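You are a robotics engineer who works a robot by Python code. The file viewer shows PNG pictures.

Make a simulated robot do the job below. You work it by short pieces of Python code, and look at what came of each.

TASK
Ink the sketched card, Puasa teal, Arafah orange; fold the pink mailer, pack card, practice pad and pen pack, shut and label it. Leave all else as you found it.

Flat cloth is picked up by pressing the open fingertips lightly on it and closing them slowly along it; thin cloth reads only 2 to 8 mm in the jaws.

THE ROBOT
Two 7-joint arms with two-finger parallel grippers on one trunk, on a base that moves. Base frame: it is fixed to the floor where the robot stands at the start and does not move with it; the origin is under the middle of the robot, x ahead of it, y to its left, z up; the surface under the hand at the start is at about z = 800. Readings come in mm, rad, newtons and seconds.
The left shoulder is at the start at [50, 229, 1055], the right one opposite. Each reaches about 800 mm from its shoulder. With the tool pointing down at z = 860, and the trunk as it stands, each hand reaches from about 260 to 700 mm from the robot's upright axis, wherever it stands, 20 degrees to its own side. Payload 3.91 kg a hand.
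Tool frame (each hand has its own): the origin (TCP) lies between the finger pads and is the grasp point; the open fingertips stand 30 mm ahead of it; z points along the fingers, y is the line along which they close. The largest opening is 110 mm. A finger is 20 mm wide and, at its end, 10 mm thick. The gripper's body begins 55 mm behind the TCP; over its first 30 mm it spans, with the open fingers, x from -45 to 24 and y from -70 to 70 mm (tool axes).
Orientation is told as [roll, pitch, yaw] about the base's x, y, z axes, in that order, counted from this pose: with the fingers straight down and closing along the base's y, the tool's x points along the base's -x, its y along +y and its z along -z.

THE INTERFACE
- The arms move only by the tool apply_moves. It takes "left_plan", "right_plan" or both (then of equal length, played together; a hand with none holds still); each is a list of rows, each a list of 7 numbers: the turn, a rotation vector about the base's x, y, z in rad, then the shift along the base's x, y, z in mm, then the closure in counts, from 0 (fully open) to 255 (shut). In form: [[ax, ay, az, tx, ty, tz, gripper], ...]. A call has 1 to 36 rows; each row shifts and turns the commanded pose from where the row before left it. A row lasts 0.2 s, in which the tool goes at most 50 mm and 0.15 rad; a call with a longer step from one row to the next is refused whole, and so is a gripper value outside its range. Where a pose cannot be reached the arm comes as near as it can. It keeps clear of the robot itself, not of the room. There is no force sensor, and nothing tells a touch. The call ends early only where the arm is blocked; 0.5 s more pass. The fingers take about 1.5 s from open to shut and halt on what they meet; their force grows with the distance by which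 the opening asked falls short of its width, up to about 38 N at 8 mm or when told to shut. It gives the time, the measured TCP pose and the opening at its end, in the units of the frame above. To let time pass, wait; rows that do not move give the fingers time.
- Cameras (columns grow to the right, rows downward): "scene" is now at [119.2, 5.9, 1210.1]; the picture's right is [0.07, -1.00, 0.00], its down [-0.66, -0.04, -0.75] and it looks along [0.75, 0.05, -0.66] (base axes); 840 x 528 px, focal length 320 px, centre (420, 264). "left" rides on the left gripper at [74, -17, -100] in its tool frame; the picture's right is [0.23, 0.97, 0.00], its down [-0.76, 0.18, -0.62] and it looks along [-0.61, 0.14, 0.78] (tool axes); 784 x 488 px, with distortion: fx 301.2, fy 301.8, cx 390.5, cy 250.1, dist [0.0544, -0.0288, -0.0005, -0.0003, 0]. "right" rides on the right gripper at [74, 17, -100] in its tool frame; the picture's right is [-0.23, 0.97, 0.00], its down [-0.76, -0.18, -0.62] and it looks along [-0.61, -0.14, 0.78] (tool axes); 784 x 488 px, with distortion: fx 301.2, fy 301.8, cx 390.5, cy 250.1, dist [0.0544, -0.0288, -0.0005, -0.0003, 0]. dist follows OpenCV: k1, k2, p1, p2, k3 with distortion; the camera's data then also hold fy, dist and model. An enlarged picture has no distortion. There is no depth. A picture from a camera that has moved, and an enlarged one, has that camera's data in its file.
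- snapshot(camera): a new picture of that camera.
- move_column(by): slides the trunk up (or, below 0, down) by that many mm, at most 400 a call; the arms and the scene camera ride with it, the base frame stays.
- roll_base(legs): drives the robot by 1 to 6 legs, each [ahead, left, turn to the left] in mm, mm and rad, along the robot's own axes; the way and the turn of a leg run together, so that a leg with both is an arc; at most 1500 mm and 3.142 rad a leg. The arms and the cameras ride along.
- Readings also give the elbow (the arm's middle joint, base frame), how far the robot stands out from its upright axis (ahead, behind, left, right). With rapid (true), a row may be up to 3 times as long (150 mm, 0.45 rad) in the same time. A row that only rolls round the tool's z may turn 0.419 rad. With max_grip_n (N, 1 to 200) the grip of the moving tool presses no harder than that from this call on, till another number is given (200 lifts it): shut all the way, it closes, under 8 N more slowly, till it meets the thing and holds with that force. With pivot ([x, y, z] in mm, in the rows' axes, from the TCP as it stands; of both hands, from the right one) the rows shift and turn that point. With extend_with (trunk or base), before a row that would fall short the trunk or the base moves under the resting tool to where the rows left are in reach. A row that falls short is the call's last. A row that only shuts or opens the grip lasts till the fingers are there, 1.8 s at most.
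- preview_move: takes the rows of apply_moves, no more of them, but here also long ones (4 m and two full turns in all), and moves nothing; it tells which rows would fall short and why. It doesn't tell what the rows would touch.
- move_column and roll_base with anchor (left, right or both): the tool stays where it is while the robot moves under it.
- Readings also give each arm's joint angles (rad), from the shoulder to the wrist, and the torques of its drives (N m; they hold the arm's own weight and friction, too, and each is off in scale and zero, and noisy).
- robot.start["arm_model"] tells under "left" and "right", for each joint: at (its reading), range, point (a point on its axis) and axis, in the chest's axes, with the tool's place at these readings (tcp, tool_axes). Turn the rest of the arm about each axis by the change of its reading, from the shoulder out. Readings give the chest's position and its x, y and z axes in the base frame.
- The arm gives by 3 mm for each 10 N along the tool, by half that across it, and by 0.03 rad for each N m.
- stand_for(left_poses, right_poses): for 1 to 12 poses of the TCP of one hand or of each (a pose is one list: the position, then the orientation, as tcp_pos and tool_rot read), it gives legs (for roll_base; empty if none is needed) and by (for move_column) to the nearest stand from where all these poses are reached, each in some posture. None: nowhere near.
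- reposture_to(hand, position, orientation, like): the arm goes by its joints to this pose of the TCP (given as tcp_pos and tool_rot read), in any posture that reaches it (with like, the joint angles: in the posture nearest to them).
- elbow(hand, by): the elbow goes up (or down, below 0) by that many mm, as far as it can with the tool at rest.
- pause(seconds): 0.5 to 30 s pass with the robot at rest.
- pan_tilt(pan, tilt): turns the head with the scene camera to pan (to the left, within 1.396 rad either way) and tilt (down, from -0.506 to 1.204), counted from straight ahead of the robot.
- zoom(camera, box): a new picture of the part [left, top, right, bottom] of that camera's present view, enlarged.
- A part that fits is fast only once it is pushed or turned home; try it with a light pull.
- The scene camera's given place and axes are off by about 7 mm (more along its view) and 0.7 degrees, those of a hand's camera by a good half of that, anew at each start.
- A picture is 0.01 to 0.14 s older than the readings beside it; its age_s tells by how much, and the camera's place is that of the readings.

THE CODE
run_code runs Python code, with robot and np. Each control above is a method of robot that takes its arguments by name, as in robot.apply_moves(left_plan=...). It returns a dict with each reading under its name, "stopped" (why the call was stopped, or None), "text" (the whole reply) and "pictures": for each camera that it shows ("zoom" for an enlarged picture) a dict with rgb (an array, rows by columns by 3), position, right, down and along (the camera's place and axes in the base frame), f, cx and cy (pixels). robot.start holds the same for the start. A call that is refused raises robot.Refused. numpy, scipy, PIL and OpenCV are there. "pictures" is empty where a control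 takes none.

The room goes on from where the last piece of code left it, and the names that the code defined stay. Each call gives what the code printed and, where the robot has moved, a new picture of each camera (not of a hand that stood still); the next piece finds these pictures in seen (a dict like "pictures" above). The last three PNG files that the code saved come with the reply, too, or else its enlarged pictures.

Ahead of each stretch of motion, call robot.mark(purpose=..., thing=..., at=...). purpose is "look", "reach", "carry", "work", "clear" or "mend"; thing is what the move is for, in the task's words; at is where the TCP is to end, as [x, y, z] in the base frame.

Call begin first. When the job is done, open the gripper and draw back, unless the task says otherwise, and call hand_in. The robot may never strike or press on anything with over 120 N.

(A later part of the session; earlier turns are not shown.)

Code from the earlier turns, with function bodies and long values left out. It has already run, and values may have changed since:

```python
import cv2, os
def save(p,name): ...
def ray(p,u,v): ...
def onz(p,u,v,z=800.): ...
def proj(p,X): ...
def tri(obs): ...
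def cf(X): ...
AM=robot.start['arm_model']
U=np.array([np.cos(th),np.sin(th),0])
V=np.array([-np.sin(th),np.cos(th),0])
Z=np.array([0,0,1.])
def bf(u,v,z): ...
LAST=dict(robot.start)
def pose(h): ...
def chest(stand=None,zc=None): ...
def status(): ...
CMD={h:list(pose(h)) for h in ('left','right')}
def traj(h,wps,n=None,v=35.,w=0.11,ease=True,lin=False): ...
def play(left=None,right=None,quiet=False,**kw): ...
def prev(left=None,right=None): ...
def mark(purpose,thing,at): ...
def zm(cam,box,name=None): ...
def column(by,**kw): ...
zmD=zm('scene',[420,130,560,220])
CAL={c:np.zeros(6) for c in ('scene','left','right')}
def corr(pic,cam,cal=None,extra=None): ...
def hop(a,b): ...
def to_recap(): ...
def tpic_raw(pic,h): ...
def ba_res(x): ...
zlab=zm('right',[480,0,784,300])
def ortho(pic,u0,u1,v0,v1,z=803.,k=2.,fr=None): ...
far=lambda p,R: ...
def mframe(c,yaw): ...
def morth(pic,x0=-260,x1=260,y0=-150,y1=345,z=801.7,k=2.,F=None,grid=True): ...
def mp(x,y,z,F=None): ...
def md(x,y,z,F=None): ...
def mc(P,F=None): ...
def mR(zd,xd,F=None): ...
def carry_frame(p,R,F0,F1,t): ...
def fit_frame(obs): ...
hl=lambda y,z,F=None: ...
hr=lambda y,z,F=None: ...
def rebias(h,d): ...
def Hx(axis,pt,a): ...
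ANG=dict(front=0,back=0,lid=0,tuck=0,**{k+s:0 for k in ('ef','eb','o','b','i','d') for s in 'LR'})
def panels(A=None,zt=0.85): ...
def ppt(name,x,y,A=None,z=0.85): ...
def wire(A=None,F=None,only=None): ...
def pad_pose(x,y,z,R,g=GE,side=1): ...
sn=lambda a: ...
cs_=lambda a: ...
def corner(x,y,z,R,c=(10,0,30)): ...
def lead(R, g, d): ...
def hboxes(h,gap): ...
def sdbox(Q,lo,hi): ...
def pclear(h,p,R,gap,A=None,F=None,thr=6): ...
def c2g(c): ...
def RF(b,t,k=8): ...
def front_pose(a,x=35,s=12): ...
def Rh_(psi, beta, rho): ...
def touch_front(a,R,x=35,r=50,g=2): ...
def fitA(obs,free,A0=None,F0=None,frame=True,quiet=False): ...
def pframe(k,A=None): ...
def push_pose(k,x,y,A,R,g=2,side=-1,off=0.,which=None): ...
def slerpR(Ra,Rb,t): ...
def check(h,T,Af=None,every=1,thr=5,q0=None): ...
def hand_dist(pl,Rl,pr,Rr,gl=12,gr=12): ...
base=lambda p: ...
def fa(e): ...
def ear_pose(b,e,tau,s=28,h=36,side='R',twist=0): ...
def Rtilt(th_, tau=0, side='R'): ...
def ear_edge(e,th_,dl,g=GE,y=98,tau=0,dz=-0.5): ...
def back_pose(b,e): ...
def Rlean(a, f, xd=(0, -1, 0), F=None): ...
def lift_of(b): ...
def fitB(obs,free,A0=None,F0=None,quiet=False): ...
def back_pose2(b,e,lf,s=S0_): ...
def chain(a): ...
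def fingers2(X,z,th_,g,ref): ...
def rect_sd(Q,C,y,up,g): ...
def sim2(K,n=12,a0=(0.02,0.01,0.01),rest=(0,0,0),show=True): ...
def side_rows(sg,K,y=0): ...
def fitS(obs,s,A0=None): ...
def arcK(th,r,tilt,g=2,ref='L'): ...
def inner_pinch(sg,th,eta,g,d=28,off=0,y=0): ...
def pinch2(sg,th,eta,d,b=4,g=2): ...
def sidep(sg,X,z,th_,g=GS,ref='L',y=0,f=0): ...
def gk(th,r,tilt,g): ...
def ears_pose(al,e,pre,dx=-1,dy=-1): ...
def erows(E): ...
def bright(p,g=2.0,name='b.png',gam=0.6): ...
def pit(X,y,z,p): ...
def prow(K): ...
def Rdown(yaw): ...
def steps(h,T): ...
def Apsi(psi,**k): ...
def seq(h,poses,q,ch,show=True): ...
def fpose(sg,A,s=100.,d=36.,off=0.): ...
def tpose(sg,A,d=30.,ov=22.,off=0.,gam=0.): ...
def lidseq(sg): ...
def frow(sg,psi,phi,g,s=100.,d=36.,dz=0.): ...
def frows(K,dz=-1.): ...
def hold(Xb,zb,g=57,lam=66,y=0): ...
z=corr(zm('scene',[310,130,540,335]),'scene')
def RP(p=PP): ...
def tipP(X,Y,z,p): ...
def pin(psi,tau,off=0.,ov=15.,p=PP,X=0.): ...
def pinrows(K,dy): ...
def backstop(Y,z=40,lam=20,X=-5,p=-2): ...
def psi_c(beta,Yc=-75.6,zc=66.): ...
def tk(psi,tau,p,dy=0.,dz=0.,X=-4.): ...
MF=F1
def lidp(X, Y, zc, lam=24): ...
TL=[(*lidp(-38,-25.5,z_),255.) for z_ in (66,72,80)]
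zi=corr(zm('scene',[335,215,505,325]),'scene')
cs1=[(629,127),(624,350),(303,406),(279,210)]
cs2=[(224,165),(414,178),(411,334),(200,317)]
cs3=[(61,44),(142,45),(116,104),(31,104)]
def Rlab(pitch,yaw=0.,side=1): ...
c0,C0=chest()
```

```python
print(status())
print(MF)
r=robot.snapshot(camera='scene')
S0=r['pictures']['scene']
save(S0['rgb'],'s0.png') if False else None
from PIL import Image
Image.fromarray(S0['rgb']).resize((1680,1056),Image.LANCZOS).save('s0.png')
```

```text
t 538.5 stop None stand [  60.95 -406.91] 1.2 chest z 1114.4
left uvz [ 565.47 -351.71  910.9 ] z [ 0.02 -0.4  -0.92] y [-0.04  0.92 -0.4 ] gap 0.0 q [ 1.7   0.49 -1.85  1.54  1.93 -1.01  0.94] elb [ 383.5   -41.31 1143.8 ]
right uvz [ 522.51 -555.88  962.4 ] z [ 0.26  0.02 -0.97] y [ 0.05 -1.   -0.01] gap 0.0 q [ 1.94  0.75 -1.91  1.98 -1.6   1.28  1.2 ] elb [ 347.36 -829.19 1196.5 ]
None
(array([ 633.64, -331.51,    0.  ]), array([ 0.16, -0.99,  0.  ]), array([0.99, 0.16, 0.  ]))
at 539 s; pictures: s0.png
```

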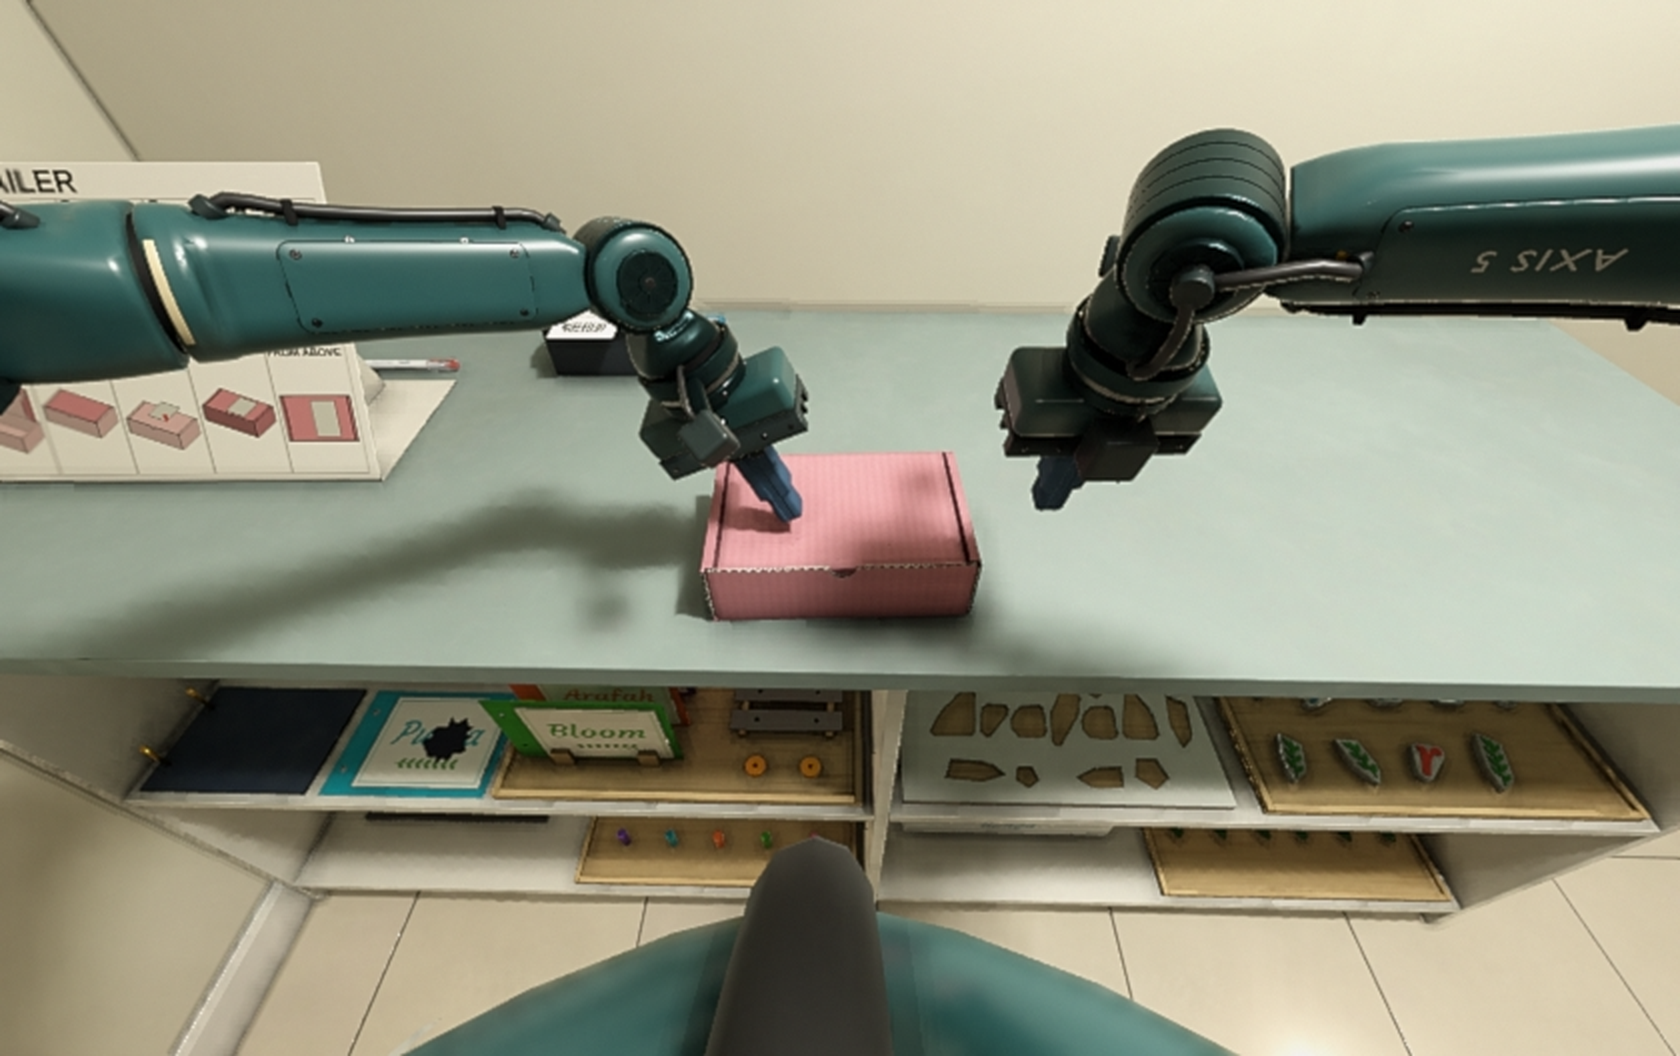

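```python
Zp=zm('scene',(50,160,200,254),'zp.png')
Zd=zm('scene',(250,130,390,218),'zd.png')
Zb=zm('scene',(330,205,510,318),'zb.png')
```

```text
at 539 s; pictures: zp.png, zd.png, zb.png
```

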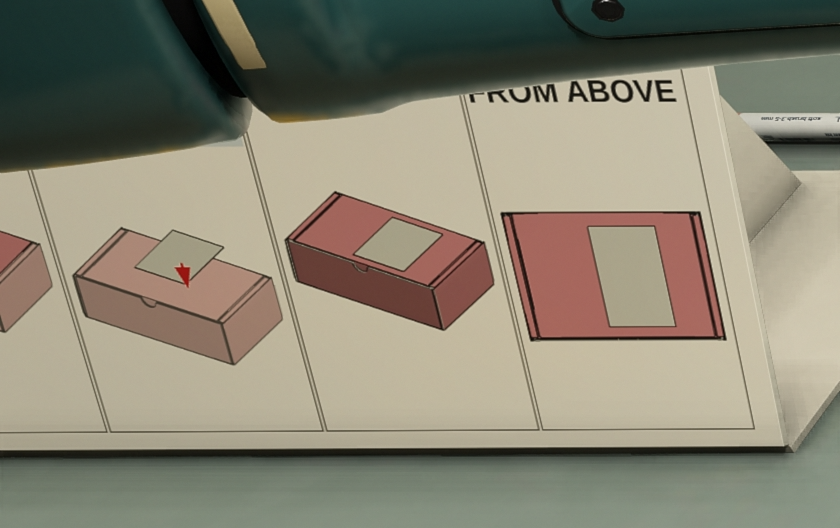

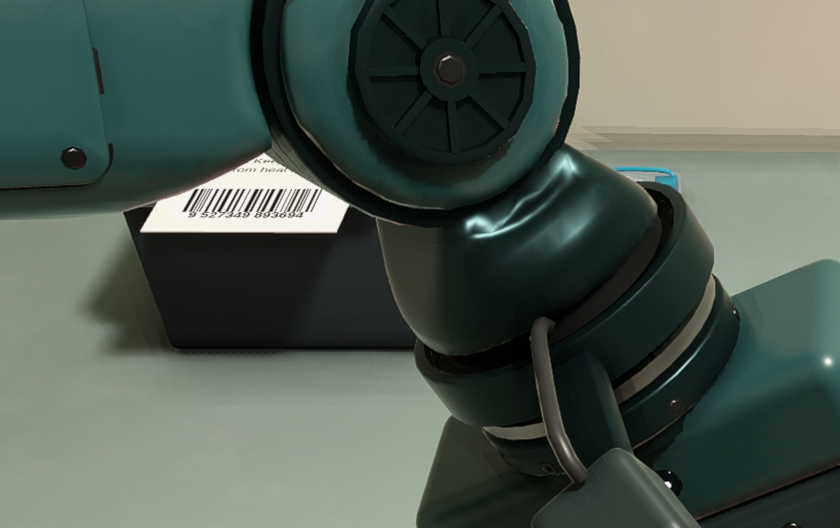

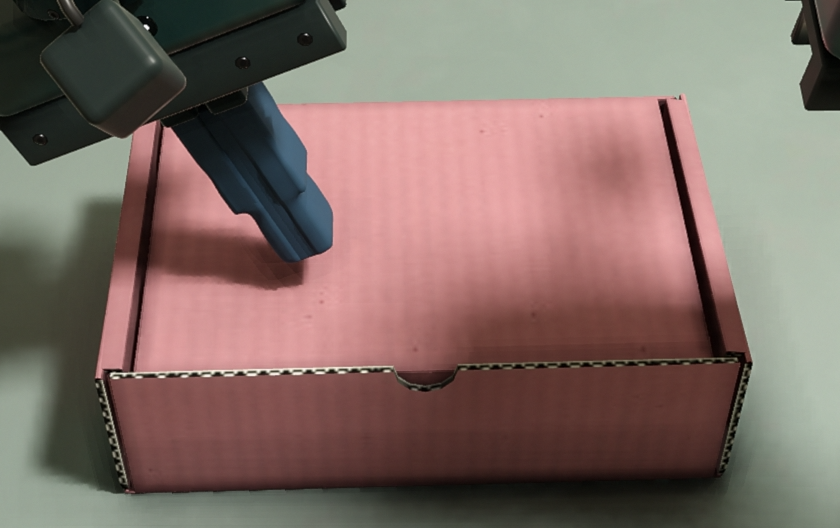

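```python
print(ANG)
Zbc=corr(Zb,'scene')
for nm,(u,v) in dict(fl=(97,378),fr=(751,361),br=(686,95)).items():
    print(nm, mc(onz(Zbc,u,v,865)).round(1), cf(onz(Zbc,u,v,865)).round(1))
for nm,(u,v) in dict(bl=(128,493),br=(721,476)).items():
    print(nm, mc(onz(Zbc,u,v,800)).round(1))
for nm,(u,v) in dict(lidbr=(659,99),lidfr=(712,357),lidfl=(135,370),notch=(426,366)).items():
    print(nm, mc(onz(Zbc,u,v,866)).round(1))
Zdc=corr(Zd,'scene')
for nm,(u,v) in dict(l=(141,232),r=(337,233)).items():
    print(nm, cf(onz(Zdc,u,v,874)).round(1))
print(cf(onz(Zdc,174,349,800)))
print(CAL)
```

```text
{'front': 92.22581629019363, 'back': 91.57487352599802, 'lid': 73.42512647400198, 'tuck': 101, 'efL': 90.0, 'efR': 90.0, 'ebL': 90.0, 'ebR': 90.0, 'oL': 90.0, 'oR': 90.0, 'bL': 90.0, 'bR': 88.0, 'iL': 90.0, 'iR': 92.0, 'dL': 88.0, 'dR': 89.0}
fl [-112.4  -70.8   65. ] [ 514.8 -294.2  865. ]
fr [111.9 -69.8  65. ] [ 525.8 -518.2  865. ]
br [112.3  75.6  65. ] [ 671.1 -512.   865. ]
bl [-110.7  -71.5    0. ]
br [111.  -70.4   0. ]
lidbr [100.4  72.1  66. ]
lidfr [ 98.5 -68.5  66. ]
lidfl [-99.6 -68.4  66. ]
notch [ -0.2 -69.6  66. ]
l [861.9 -58.2 874. ]
r [ 862.5 -134.4  874. ]
[895.69 -37.04 800.  ]
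{'scene': array([ 2.77,  0.69, 12.78,  0.  ,  0.01,  0.  ]), 'left': array([-1.91,  2.63,  6.68, -0.01, -0.  , -0.01]), 'right': array([ 2.84, -0.24,  5.96,  0.  , -0.  ,  0.  ])}
at 539 s; pictures: none, as the robot has not moved
```

```python
Zp2=zm('scene',(132,190,192,228),'zp2.png')
Hm=cv2.getPerspectiveTransform(np.float32([(501,212),(701,212),(726,339),(531,340)]),np.float32([(-112,73.2),(112,73.2),(112,-73.2),(-112,-73.2)]))
print(cv2.perspectiveTransform(np.float32([[(587,226),(655,226),(676,327),(611,327)]]),Hm).round(1))
print(AM['left']['range'])
print(cf(np.array(LAST['chest position'])), LAST.keys())
```

```text
[[[-19.5  57.5]
  [ 56.9  57.4]
  [ 57.1 -58.8]
  [-17.4 -58.5]]]
[[-1.15192, 2.96706], [-0.40143, 2.56563], [-2.56563, 2.56563], [0.03491, 2.51327], [-2.86234, 2.86234], [-2.00713, 2.00713], [-3.00197, 3.00197]]
[  61.12 -408.04 1114.4 ] dict_keys(['stopped', 'text', 'clock', 'left_tcp_pos', 'left_tool_rot', 'left_finger_gap', 'left_joint angles', 'left_joint torques', 'left_elbow', 'right_tcp_pos', 'right_tool_rot', 'right_finger_gap', 'right_joint angles', 'right_joint torques', 'right_elbow', 'trunk travel left (down, up)', 'robot x, y, heading', 'stands out', 'chest position', 'chest axes', 'head pan, tilt', 'pictures', 'arm_model', "right joints allow a turn about the tool's z of", "left joints allow a turn about the tool's z of"])
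at 539 s; pictures: zp2.png
```

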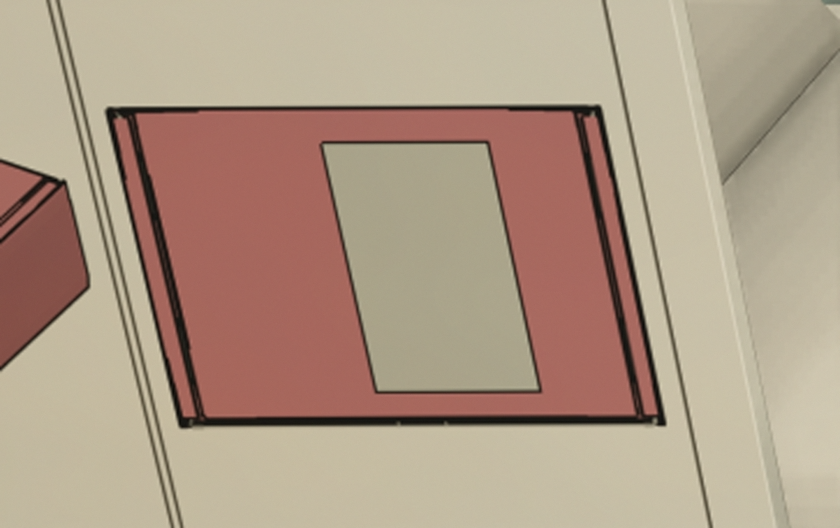

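```python
yawM=np.degrees(np.arctan2(MF[2]@V,MF[2]@U)); print(yawM)
q0=np.array(LAST['left_joint angles'])
def labpose(pitch,yaw,zt=84,back=0):
    R=Rlab(pitch,yawM+yaw,1); tip=mp(19,-43-back,zt); return tip-30*R[:,2],R
for stand,zc in [((61,-407,1.2),1114),((61,-407,1.2),1055),((61,-407,1.2),1010),((100,-407,1.2),1055)]:
    ch=chest(stand,zc); print(stand,zc)
    for yaw in (0,-15):
        Rp_=Rlab(0,yaw,1)
        P=[CMD['left'],(bf(620,-220,960),slerpR(CMD['left'][1],Rp_,0.6)),(bf(780,-95,874),Rp_),(bf(880,-95,874)-30*Rp_[:,2],Rp_),(bf(800,-130,930),Rp_),labpose(10,yaw,120),labpose(10,yaw),labpose(10,yaw,84,30)]
        print(' yaw',yaw); seq('left',P,q0,ch)
```

```text
2.575578412274374
(61, -407, 1.2) 1114
 yaw 0
   left 1 [ 2.03  0.56 -2.25  1.94  0.79 -1.12  0.89] e 0.0 0.0 elb [ 351.  -20. 1222.] wr [ 475. -253. 1079.]
   left 2 [ 1.53  0.47 -2.52  1.06 -0.55 -0.87  1.28] e 0.0 0.0 elb [ 384.  -41. 1087.] wr [590. -95. 874.]
   left 3 [ 1.29  0.2  -2.53  0.3  -0.72 -0.54  1.65] e 0.0 0.0 elb [ 394. -120. 1012.] wr [660. -95. 874.]
   left 4 [ 1.66  0.41 -2.53  1.12 -0.41 -0.82  1.17] e 0.0 0.0 elb [ 393.  -57. 1125.] wr [ 610. -130.  930.]
   left 5 [ 1.52  0.04 -2.06  1.95  0.11 -1.88  0.53] e 0.0 0.0 elb [ 416. -176. 1088.] wr [ 332. -434.  958.]
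   left 6 [ 1.45  0.02 -2.12  1.88  0.05 -1.86  0.57] e 0.0 0.0 elb [ 413. -183. 1066.] wr [ 332. -434.  922.]
   left 7 [ 1.43 -0.01 -2.13  1.95  0.05 -1.96  0.58] e 0.0 0.0 elb [ 412. -191. 1059.] wr [ 302. -435.  922.]
 yaw -15
   left 1 [ 1.97  0.7  -2.2   1.99  0.63 -0.98  0.81] e 0.0 0.0 elb [ 334.   16. 1199.] wr [ 467. -222. 1072.]
   left 2 [ 1.43  0.59 -2.29  0.95 -1.2  -0.71  1.62] e 0.0 0.0 elb [ 365.  -12. 1062.] wr [596. -46. 874.]
   left 3 [ 1.22  0.24 -2.4   0.13 -1.53 -0.59  2.31] e 11.4 0.03 elb [ 386. -110.  996.] wr [656. -45. 882.]
   left 4 [ 1.52  0.58 -2.2   1.03 -1.09 -0.58  1.46] e 0.0 0.0 elb [ 370.  -14. 1089.] wr [616. -81. 930.]
   left 5 [ 1.44  0.27 -2.02  2.08 -0.16 -1.6   0.36] e 0.0 0.0 elb [ 405. -105. 1067.] wr [ 337. -378.  958.]
   left 6 [ 1.38  0.25 -2.07  2.01 -0.24 -1.59  0.41] e 0.0 0.0 elb [ 402. -111. 1046.] wr [ 337. -378.  922.]
   left 7 [ 1.35  0.23 -2.09  2.08 -0.26 -1.69  0.39] e 0.0 0.0 elb [ 402. -118. 1038.] wr [ 307. -379.  922.]
(61, -407, 1.2) 1055
 yaw 0
   left 1 [ 2.12  0.61 -2.16  1.94  0.94 -1.16  0.74] e 0.0 0.0 elb [ 334.   -9. 1182.] wr [ 475. -253. 1079.]
   left 2 [ 1.64  0.59 -2.38  1.22 -0.54 -0.8   1.09] e 0.0 0.0 elb [ 368.  -10. 1059.] wr [590. -95. 874.]
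   left 3 [ 1.49  0.37 -2.34  0.68 -0.66 -0.55  1.33] e 0.0 0.0 elb [ 396.  -73. 1017.] wr [660. -95. 874.]
   left 4 [ 1.76  0.52 -2.39  1.23 -0.36 -0.75  0.98] e 0.0 0.0 elb [ 377.  -30. 1092.] wr [ 610. -130.  930.]
   left 5 [ 1.62  0.08 -1.94  2.03  0.2  -1.89  0.44] e 0.0 0.0 elb [ 417. -165. 1063.] wr [ 332. -434.  958.]
   left 6 [ 1.56  0.06 -2.01  1.99  0.14 -1.89  0.49] e 0.0 0.0 elb [ 417. -171. 1042.] wr [ 332. -434.  922.]
   left 7 [ 1.6  -0.01 -2.06  2.05  0.21 -1.98  0.58] e 0.0 0.0 elb [ 417. -191. 1054.] wr [ 302. -435.  922.]
 yaw -15
   left 1 [ 2.06  0.74 -2.11  2.    0.81 -1.02  0.65] e 0.0 0.0 elb [ 318.   25. 1159.] wr [ 467. -222. 1072.]
   left 2 [ 1.48  0.72 -2.08  1.12 -1.23 -0.54  1.46] e 0.0 0.0 elb [ 344.   20. 1024.] wr [596. -46. 874.]
   left 3 [ 1.39  0.36 -2.27  0.4  -1.6  -0.54  2.19] e 0.0 0.0 elb [392. -75. 989.] wr [667. -38. 874.]
   left 4 [ 1.63  0.66 -2.15  1.15 -1.01 -0.48  1.32] e 0.0 0.0 elb [ 359.    4. 1059.] wr [616. -81. 930.]
   left 5 [ 1.63  0.27 -1.98  2.17  0.03 -1.61  0.37] e 0.0 0.0 elb [ 409. -106. 1066.] wr [ 337. -378.  958.]
   left 6 [ 1.56  0.25 -2.05  2.12 -0.06 -1.61  0.42] e 0.0 0.0 elb [ 410. -113. 1044.] wr [ 337. -378.  922.]
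   left 7 [ 1.54  0.22 -2.05  2.19 -0.07 -1.72  0.41] e 0.0 0.0 elb [ 411. -122. 1038.] wr [ 307. -379.  922.]
(61, -407, 1.2) 1010
 yaw 0
   left 1 [ 2.14  0.64 -2.05  1.92  1.03 -1.23  0.61] e 0.0 0.0 elb [ 325.   -1. 1143.] wr [ 475. -253. 1079.]
   left 2 [ 1.68  0.68 -2.24  1.3  -0.49 -0.72  0.91] e 0.0 0.0 elb [ 353.   11. 1025.] wr [590. -95. 874.]
   left 3 [ 1.56  0.46 -2.18  0.81 -0.62 -0.5   1.11] e 0.0 0.0 elb [388. -48. 995.] wr [660. -95. 874.]
   left 4 [ 1.8   0.59 -2.27  1.29 -0.29 -0.68  0.8 ] e 0.0 0.0 elb [ 365.  -12. 1059.] wr [ 610. -130.  930.]
   left 5 [ 1.75  0.09 -1.88  2.07  0.33 -1.88  0.43] e 0.0 0.0 elb [ 413. -162. 1058.] wr [ 332. -434.  958.]
   left 6 [ 1.68  0.06 -1.96  2.04  0.26 -1.88  0.48] e 0.0 0.0 elb [ 416. -169. 1037.] wr [ 332. -434.  922.]
   left 7 [ 1.7   0.01 -1.97  2.11  0.31 -1.98  0.54] e 0.0 0.0 elb [ 415. -184. 1044.] wr [ 302. -435.  922.]
 yaw -15
   left 1 [ 2.11  0.76 -2.02  1.98  0.95 -1.07  0.52] e 0.0 0.0 elb [ 309.   29. 1124.] wr [ 467. -222. 1072.]
   left 2 [ 1.46  0.81 -1.86  1.2  -1.2  -0.38  1.28] e 0.0 0.0 elb [328.  39. 980.] wr [596. -46. 874.]
   left 3 [ 1.48  0.48 -2.07  0.61 -1.7  -0.42  2.07] e 0.0 0.0 elb [384. -43. 975.] wr [667. -38. 874.]
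   left 4 [ 1.68  0.71 -2.04  1.2  -0.91 -0.38  1.17] e 0.0 0.0 elb [ 349.   16. 1027.] wr [616. -81. 930.]
   left 5 [ 1.76  0.28 -1.92  2.21  0.17 -1.6   0.35] e 0.0 0.0 elb [ 404. -102. 1059.] wr [ 337. -378.  958.]
   left 6 [ 1.69  0.26 -1.99  2.18  0.07 -1.61  0.4 ] e 0.0 0.0 elb [ 408. -109. 1037.] wr [ 337. -378.  922.]
   left 7 [ 1.67  0.22 -1.99  2.25  0.07 -1.72  0.41] e 0.0 0.0 elb [ 411. -119. 1033.] wr [ 307. -379.  922.]
(100, -407, 1.2) 1055
 yaw 0
   left 1 [ 2.14  0.66 -2.15  2.1   0.92 -1.25  0.8 ] e 0.0 0.0 elb [ 362.    5. 1184.] wr [ 475. -253. 1079.]
   left 2 [ 1.71  0.67 -2.44  1.43 -0.52 -0.91  1.04] e 0.0 0.0 elb [ 392.   11. 1074.] wr [590. -95. 874.]
   left 3 [ 1.6   0.5  -2.39  1.02 -0.55 -0.71  1.18] e 0.0 0.0 elb [ 422.  -36. 1048.] wr [660. -95. 874.]
   left 4 [ 1.83  0.6  -2.43  1.45 -0.35 -0.86  0.93] e 0.0 0.0 elb [ 400.   -7. 1107.] wr [ 610. -130.  930.]
   left 5 [ 1.77 -0.04 -2.04  2.12  0.39 -1.98  0.66] e 0.0 0.0 elb [ 451. -200. 1106.] wr [ 332. -434.  958.]
   left 6 [ 1.7  -0.07 -2.13  2.08  0.33 -1.98  0.72] e 0.0 0.0 elb [ 453. -210. 1083.] wr [ 332. -434.  922.]
   left 7 [ 1.86 -0.24 -2.21  2.13  0.57 -1.98  0.97] e 0.0 0.0 elb [ 435. -261. 1128.] wr [ 302. -435.  922.]
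 yaw -15
   left 1 [ 2.11  0.8  -2.13  2.15  0.79 -1.09  0.71] e 0.0 0.0 elb [ 343.   37. 1163.] wr [ 467. -222. 1072.]
   left 2 [ 1.55  0.83 -2.17  1.34 -1.1  -0.62  1.3 ] e 0.0 0.0 elb [ 362.   45. 1039.] wr [596. -46. 874.]
   left 3 [ 1.49  0.59 -2.18  0.87 -1.34 -0.55  1.73] e 0.0 0.0 elb [ 406.  -12. 1021.] wr [668. -38. 874.]
   left 4 [ 1.7   0.76 -2.21  1.37 -0.88 -0.56  1.16] e 0.0 0.0 elb [ 376.   30. 1073.] wr [616. -81. 930.]
   left 5 [ 1.59  0.24 -1.97  2.27  0.01 -1.76  0.36] e 0.0 0.0 elb [ 450. -116. 1054.] wr [ 337. -378.  958.]
   left 6 [ 1.53  0.21 -2.05  2.22 -0.08 -1.76  0.4 ] e 0.0 0.0 elb [ 450. -122. 1033.] wr [ 337. -378.  922.]
   left 7 [ 1.5   0.17 -2.06  2.28 -0.09 -1.87  0.4 ] e 0.0 0.0 elb [ 452. -136. 1024.] wr [ 307. -379.  922.]
at 539 s; pictures: none, as the robot has not moved
```

```python
Rg=Rlab(4,0,1); Rc=CMD['left'][1]
TL=traj('left',[(bf(580,-325,950),slerpR(Rc,Rg,0.15),None),(bf(660,-190,965),slerpR(Rc,Rg,0.6),15),(bf(790,-96,930),Rg,26)],v=35,w=0.13)
print(len(TL),steps('left',TL))
q=check('left',TL,lambda i:Apsi(-1),every=2,thr=25)
r=prev(left=TL)
```

```text
19 (25.4, 0.129)
0 [-55. -22. 120.] [ 1.73  0.5  -1.85  1.56  1.91 -1.03  0.94] e 0.0 elb z 1154 {'f+:lid': 23.8} hands 115
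2 [-76.  -9. 149.] [ 1.84  0.49 -1.9   1.59  1.79 -1.1   0.89] e 0.0 elb z 1185 {} hands 126
4 [-104.    8.  156.] [ 1.91  0.5  -1.96  1.64  1.63 -1.11  0.82] e 0.0 elb z 1201 {} hands 147
6 [-138.   28.  161.] [ 1.96  0.53 -2.04  1.7   1.43 -1.1   0.75] e 0.0 elb z 1212 {} hands 168
8 [-173.   50.  164.] [ 1.99  0.57 -2.13  1.75  1.2  -1.06  0.7 ] e 0.0 elb z 1216 {} hands 194
10 [-206.   75.  165.] [ 2.    0.61 -2.21  1.77  0.93 -1.    0.67] e 0.0 elb z 1213 {} hands 212
12 [-233.  104.  163.] [ 1.96  0.64 -2.28  1.74  0.62 -0.94  0.67] e 0.0 elb z 1201 {} hands 237
14 [-259.  140.  154.] [ 1.87  0.66 -2.32  1.64  0.26 -0.85  0.7 ] e 0.0 elb z 1177 {} hands 274
16 [-282.  180.  141.] [ 1.74  0.65 -2.31  1.42 -0.14 -0.75  0.81] e 0.0 elb z 1143 {} hands 326
18 [-298.  213.  130.] [ 1.61  0.61 -2.28  1.18 -0.5  -0.68  0.99] e 0.0 elb z 1111 {} hands 361
every row is in reach
at 539 s; pictures: scene
```

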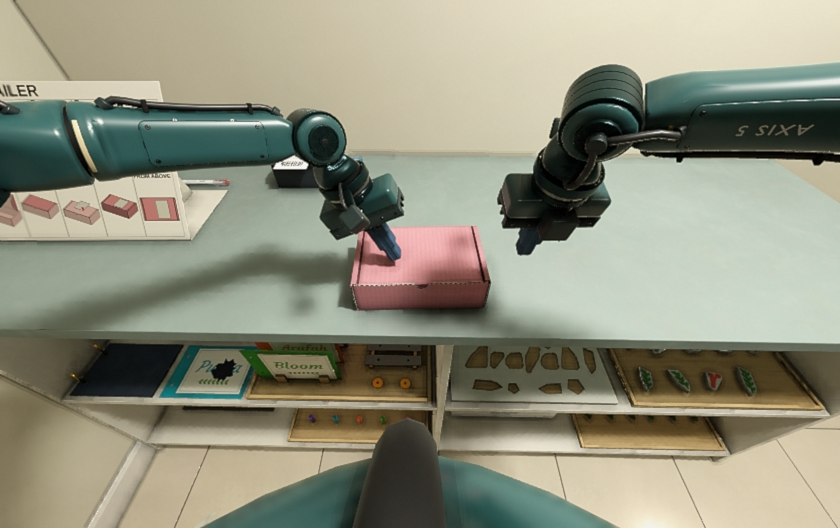

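```python
mark('reach','label',TL[-1][0])
r=play(left=TL)
status()
```

```text
left uvz [790.96 -94.6  930.7 ] err [0.96 1.4  0.7 ] rot err(deg) [ 0.11 -0.23 -0.65] gap 26.0 q [ 1.52  0.65 -2.1   1.16 -0.56 -0.62  0.9 ] elb [ 358.    3. 1092.]
t 543.2 stop None stand [  60.95 -406.91] 1.2 chest z 1115.2
left uvz [790.96 -94.6  930.7 ] z [ 1.   -0.01 -0.07] y [ 0.07 -0.    1.  ] gap 26.0 q [ 1.52  0.65 -2.1   1.16 -0.56 -0.62  0.9 ] elb [ 358.36    2.63 1092.5 ]
right uvz [ 522.7  -555.91  962.6 ] z [ 0.26  0.02 -0.97] y [ 0.05 -1.   -0.01] gap 0.0 q [ 1.94  0.75 -1.91  1.98 -1.6   1.28  1.2 ] elb [ 346.63 -827.69 1197.2 ]
at 543 s; pictures: scene, left
```

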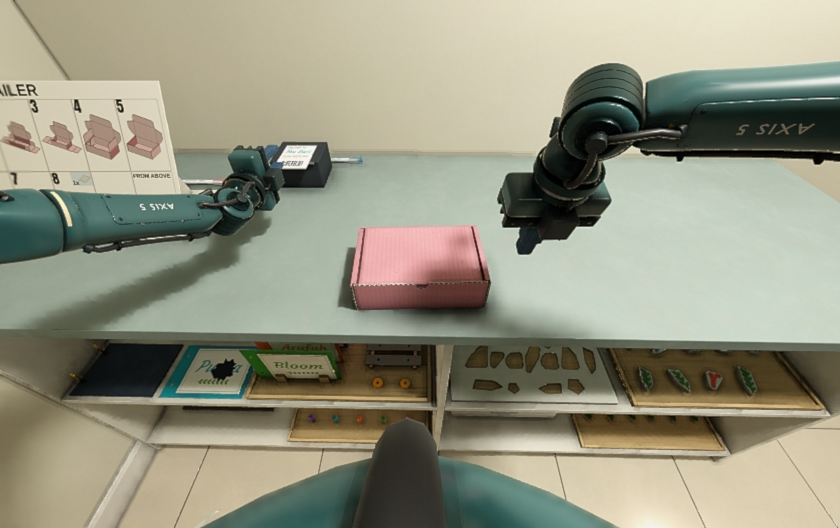

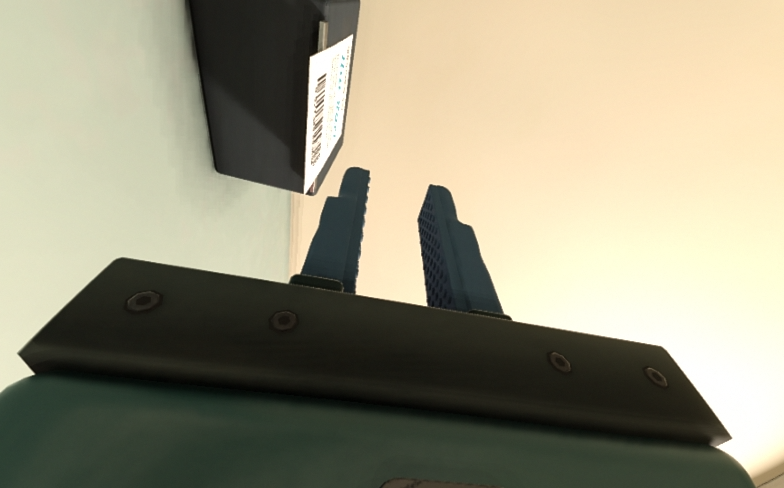

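```python
ZL1=zm('left',(190,10,500,203),'zl1.png')
ZS1=zm('scene',(255,132,351,192),'zs1.png')
```

```text
at 543 s; pictures: zl1.png, zs1.png
```

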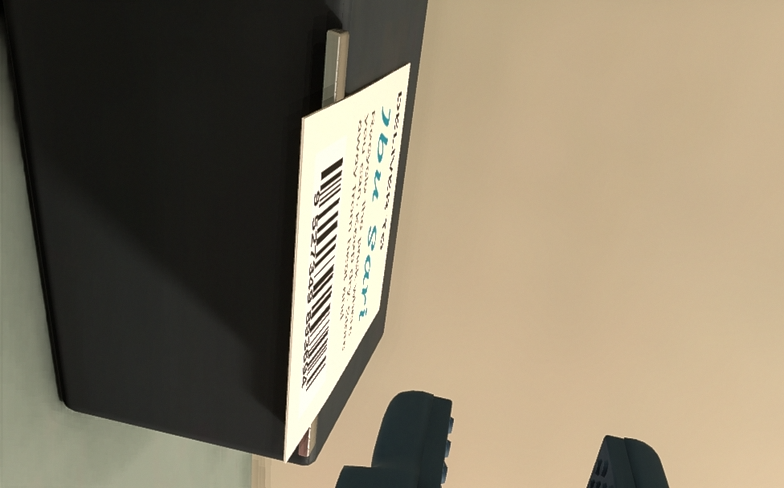

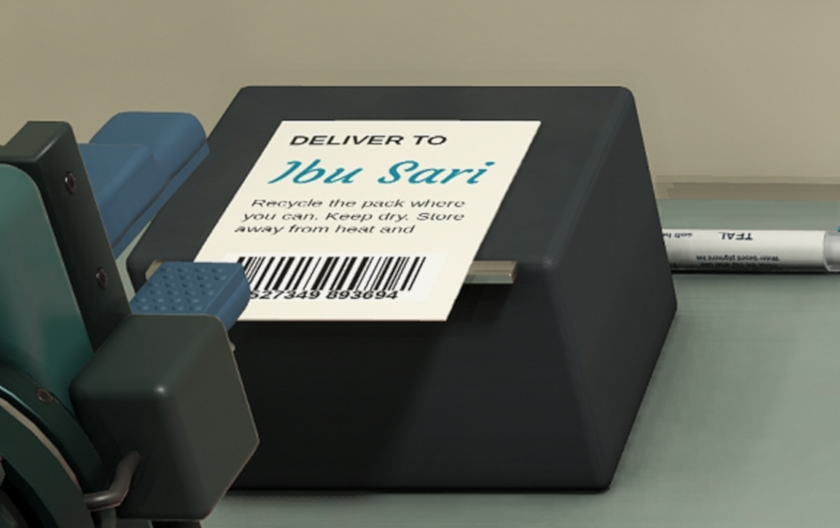

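```python
a=corr(ZL1,'left'); b=corr(ZS1,'scene')
for nm,o in dict(nr=[(a,285,461),(b,446,320),(Zdc,337,233)],nl=[(a,303,117),(Zdc,141,232)],fl=[(a,410,63),(b,281,121)],barR=[(a,309,456),(b,516,271)],barL=[(a,340,31),(b,148,268)]).items():
    X,res=tri(o); print(nm,cf(X).round(1),res)
for z in (870,872,874,876):
    print(z,[cf(onz(b,u,v,z)).round(1) for u,v in [(446,320),(281,121),(541,122)]],[cf(onz(a,u,v,z)).round(1) for u,v in [(303,117),(285,461)]])
```

```text
nr [ 864.4 -133.5  873.7] [1.03, 0.31, 0.73]
nl [862.8 -57.6 874.1] [0.59, 0.59]
fl [975.1 -56.1 875.8] [0.51, 0.51]
barR [ 890.3 -145.9  874.3] [0.48, 0.48]
barL [890.  -45.2 874. ] [0.12, 0.12]
870 [array([ 870.4, -131.1,  870. ]), array([986.1, -51.4, 870. ]), array([ 986.9, -128.9,  870. ])] [array([880.7, -60.6, 870. ]), array([ 882.7, -144.4,  870. ])]
872 [array([ 866.8, -132.5,  872. ]), array([982. , -53.2, 872. ]), array([ 982.7, -130.4,  872. ])] [array([873.1, -59.2, 872. ]), array([ 875. , -139.6,  872. ])]
874 [array([ 863.3, -133.9,  874. ]), array([977.8, -55.1, 874. ]), array([ 978.6, -131.8,  874. ])] [array([865.4, -57.8, 874. ]), array([ 867.2, -134.8,  874. ])]
876 [array([ 859.7, -135.4,  876. ]), array([973.6, -57. , 876. ]), array([ 974.4, -133.3,  876. ])] [array([857.8, -56.4, 876. ]), array([ 859.5, -129.9,  876. ])]
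at 543 s; pictures: none, as the robot has not moved
```

```python
Rg=Rlab(4,1,1)
pg=bf(880,-95.5,874)-30*Rg[:,2]
mark('reach','label',pg)
r=column(-54); status()
TL=traj('left',[(pg-bf(22,0,0),Rg,22)],n=3)
print(steps('left',TL))
r=play(left=TL)
ZL2=zm('left',(240,60,500,222),'zl2.png')
```

```text
t 544.5 stop None stand [  60.95 -406.91] 1.2 chest z 1064.6
left uvz [791.61 -93.37 876.8 ] z [ 1.   -0.01 -0.07] y [ 0.07 -0.    1.  ] gap 26.0 q [ 1.51  0.65 -2.1   1.16 -0.57 -0.62  0.9 ] elb [ 358.78    2.78 1037.  ]
right uvz [ 522.88 -556.13  909.2 ] z [ 0.26  0.02 -0.97] y [ 0.05 -1.   -0.01] gap 0.0 q [ 1.93  0.75 -1.91  1.98 -1.61  1.27  1.2 ] elb [ 346.13 -829.34 1146.8 ]
(18.7, 0.009)
left uvz [829.05 -96.06 876.  ] err [ 0.98 -0.04 -0.09] rot err(deg) [ 0.18 -0.29 -0.56] gap 21.7 q [ 1.45  0.52 -2.05  0.9  -0.61 -0.52  0.96] elb [ 378.  -33. 1020.]
at 545 s; pictures: scene, right, left, zl2.png
```

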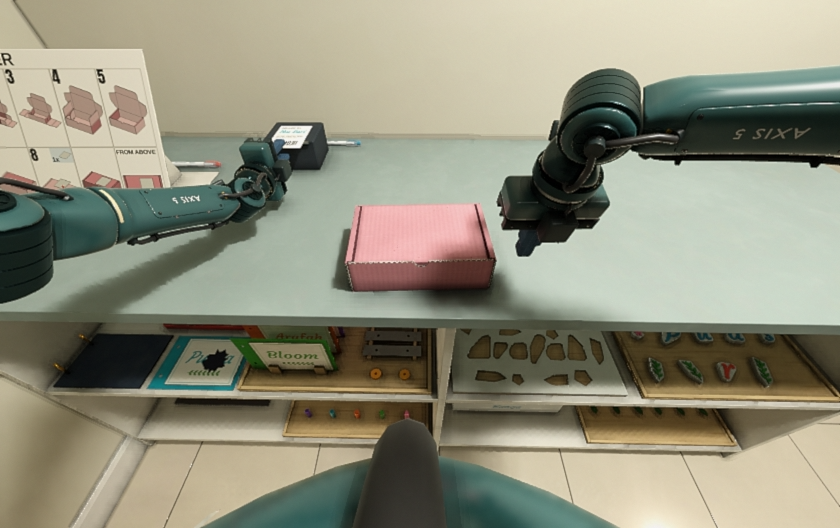

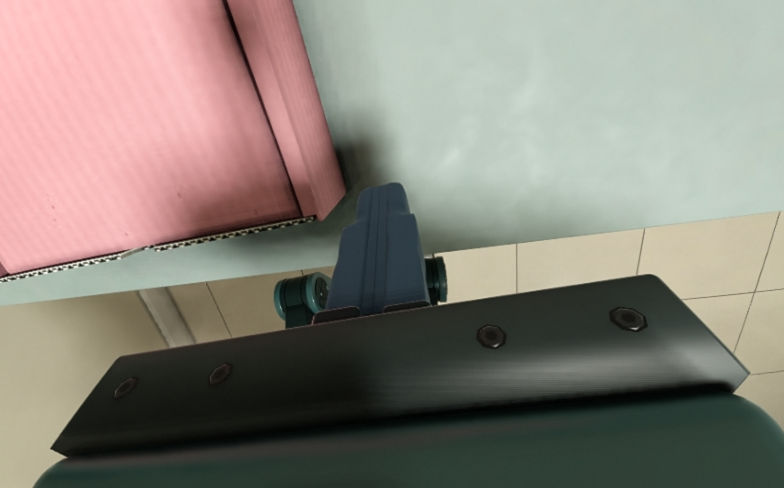

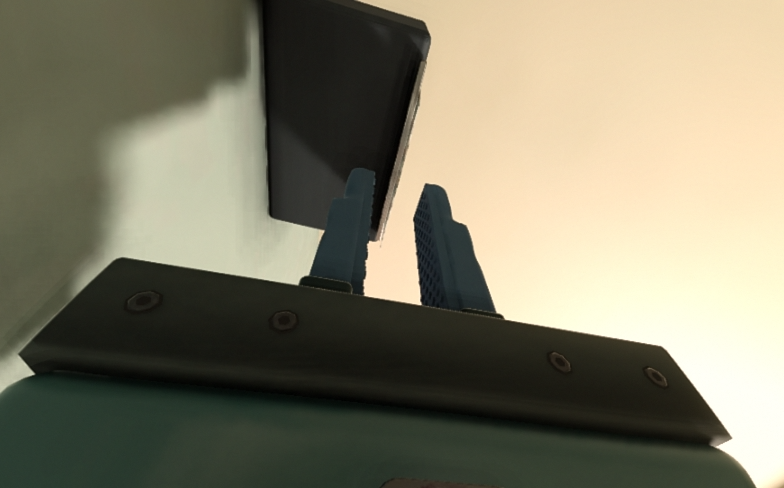

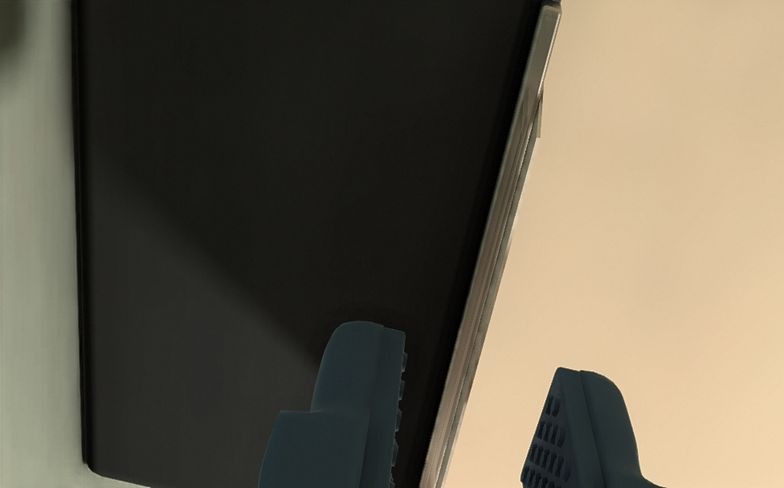

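```python
a2=corr(ZL2,'left')
def onv(p,u,v,vv):
    o,d=ray(p,u,v); return o+d*(vv-o@V)/(d@V)
print(cf(onv(a2,540,137,-57.6)).round(1))
print(cf(tri([(a2,540,137),(a,303,117),(Zdc,141,232)])[0]).round(1))
a3=corr(seen['left'],'left'); print(cf(onv(a3,381,247,-133.7)).round(1))
p,R=pose('left'); print(cf(p+30*R[:,2]))
```

```text
[870.  -57.6 874.5]
[863.6 -57.1 873.9]
[ 868.8 -133.7  874.5]
[858.99 -95.83 874.06]
at 545 s; pictures: none, as the robot has not moved
```

```python
mark('reach','label',pg)
TL=traj('left',[(pg,Rg,14)],n=3)+[(pg,Rg,255)]
r=play(left=TL)
ZL3=zm('left',(280,100,500,237),'zl3.png')
ZS3=zm('scene',(250,115,346,175),'zs3.png')
```

```text
left uvz [851.84 -96.63 878.6 ] err [ 1.77 -0.61  2.51] rot err(deg) [ 0.18 -0.63 -0.28] gap 0.0 q [ 1.41  0.42 -2.01  0.69 -0.7  -0.43  1.07] elb [ 388.  -59. 1009.]
at 547 s; pictures: scene, left, zl3.png, zs3.png
```

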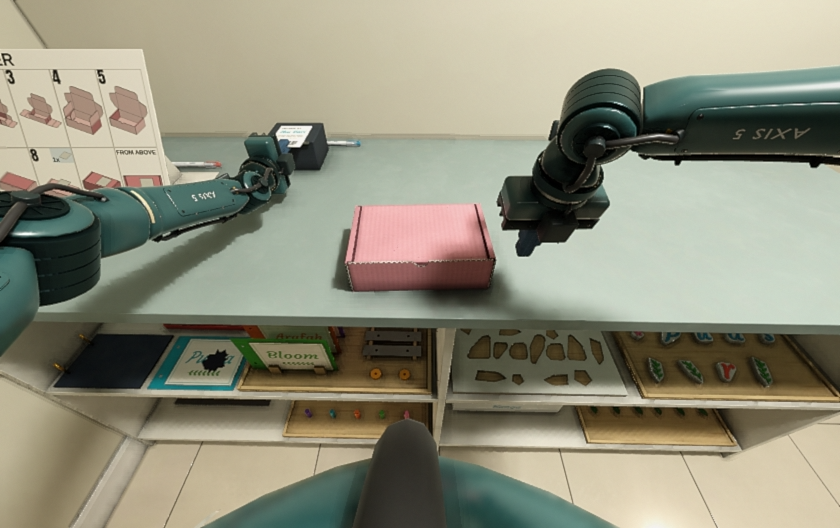

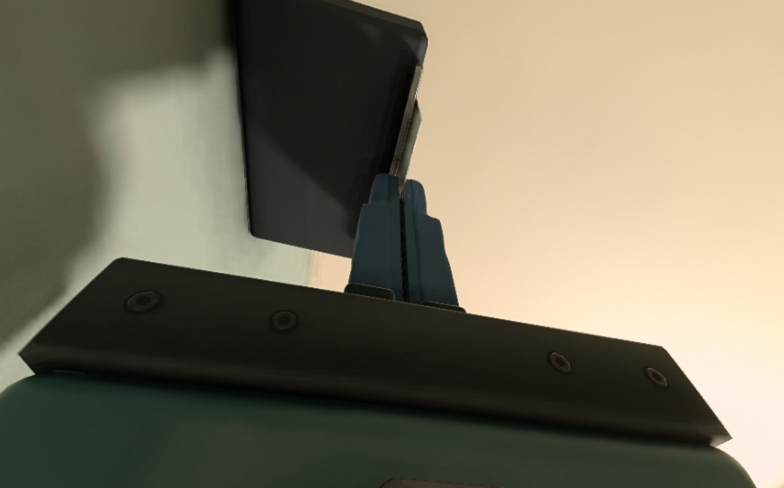

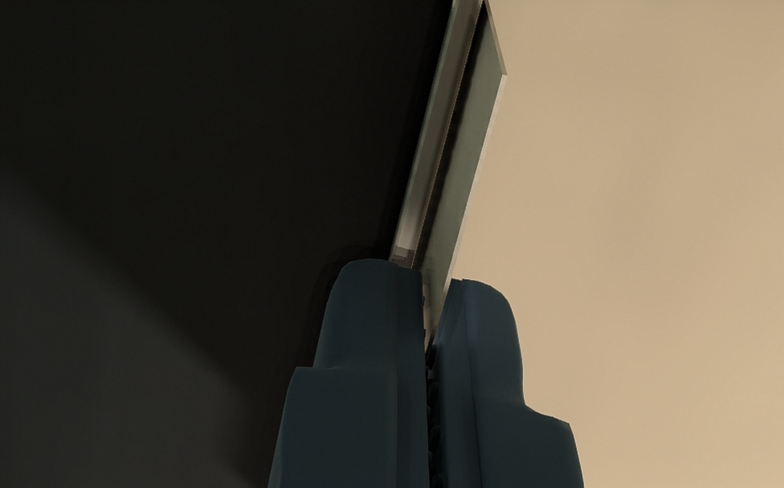

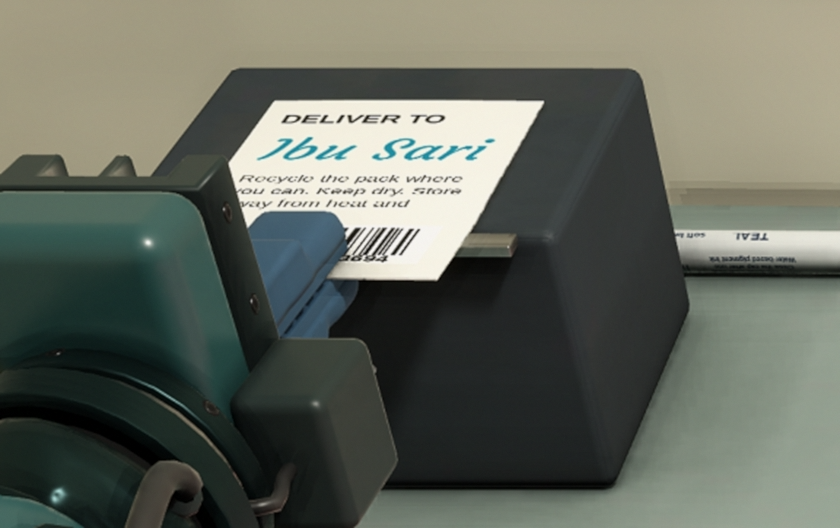

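```python
TL=traj('left',[(pg+bf(-2,0,12),Rlab(6,1,1),None),(pg+bf(-14,0,30),Rlab(8,1,1),None)],n=6)
mark('carry','label',TL[-1][0])
r=play(left=TL)
ZL4=zm('left',(250,0,570,200),'zl4.png')
ZS4=zm('scene',(245,105,357,175),'zs4.png')
```

```text
left uvz [837.53 -95.95 906.3 ] err [1.45 0.07 0.21] rot err(deg) [ 0.01 -0.39 -0.16] gap 0.0 q [ 1.55  0.52 -2.09  0.92 -0.38 -0.43  0.8 ] elb [ 383.  -31. 1049.]
at 549 s; pictures: scene, left, zl4.png, zs4.png
```

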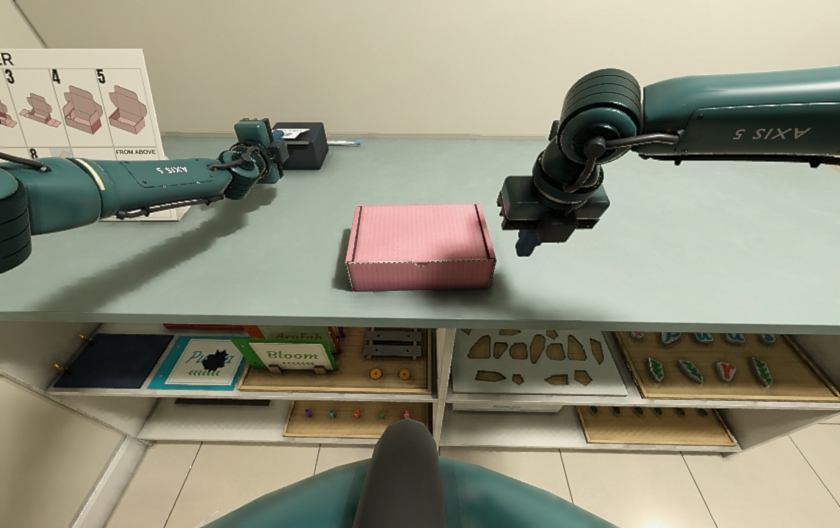

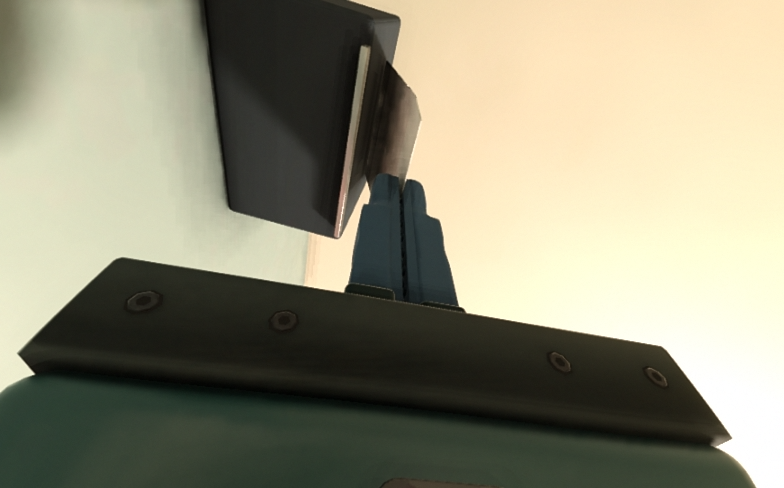

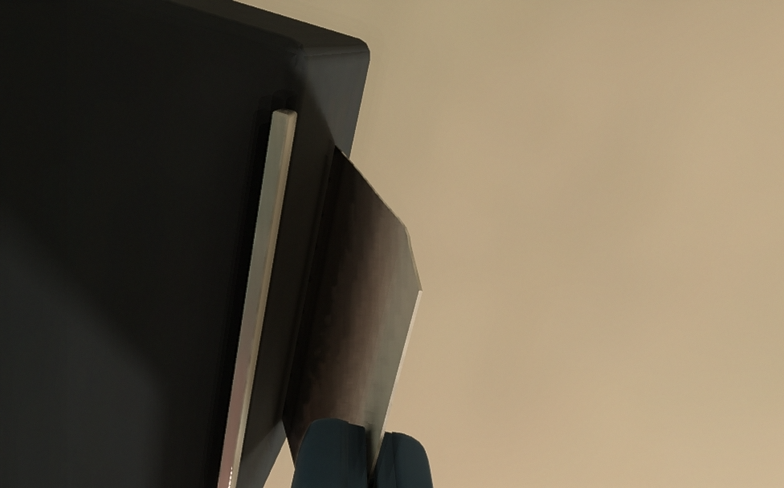

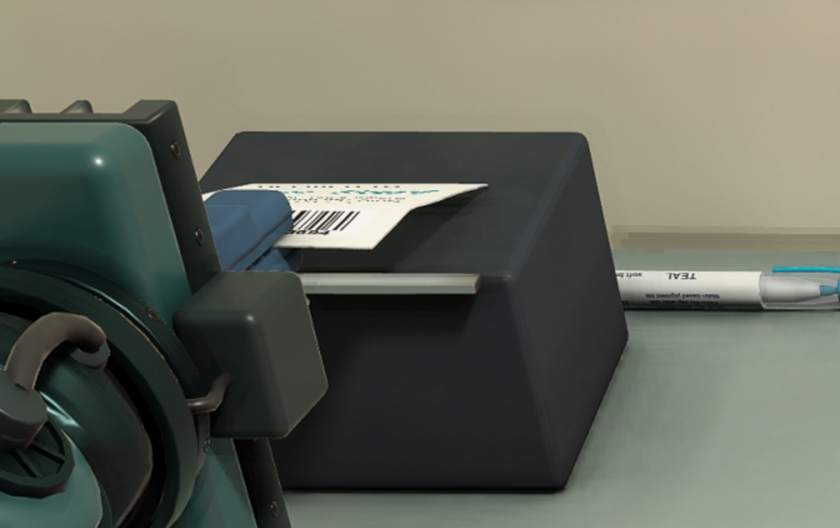

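```python
a4=corr(ZL4,'left'); b4=corr(ZS4,'scene')
for nm,(u,v),vv in [('near',(421,291),-57.3),('kink',(407,228),-56.6),('far',(335,146),-55.2)]:
    print(nm,cf(onv(a4,u,v,vv)).round(1))
for nm,(u,v),vv in [('near',(374,249),-133.5),('kink',(412,208),-132.8),('far',(488,184),-131.4)]:
    print(nm,cf(onv(b4,u,v,vv)).round(1))
ZL5=zm('left',(350,45,450,135),'zl5.png')
ZS5=zm('scene',(268,118,318,149),'zs5.png')
```

```text
near [846.4 -57.3 902.6]
kink [882.3 -56.6 898.1]
far [946.6 -55.2 875.6]
near [ 849.8 -133.5  902.1]
kink [ 887.3 -132.8  897.6]
far [ 959.5 -131.4  874.3]
at 549 s; pictures: zl5.png, zs5.png
```

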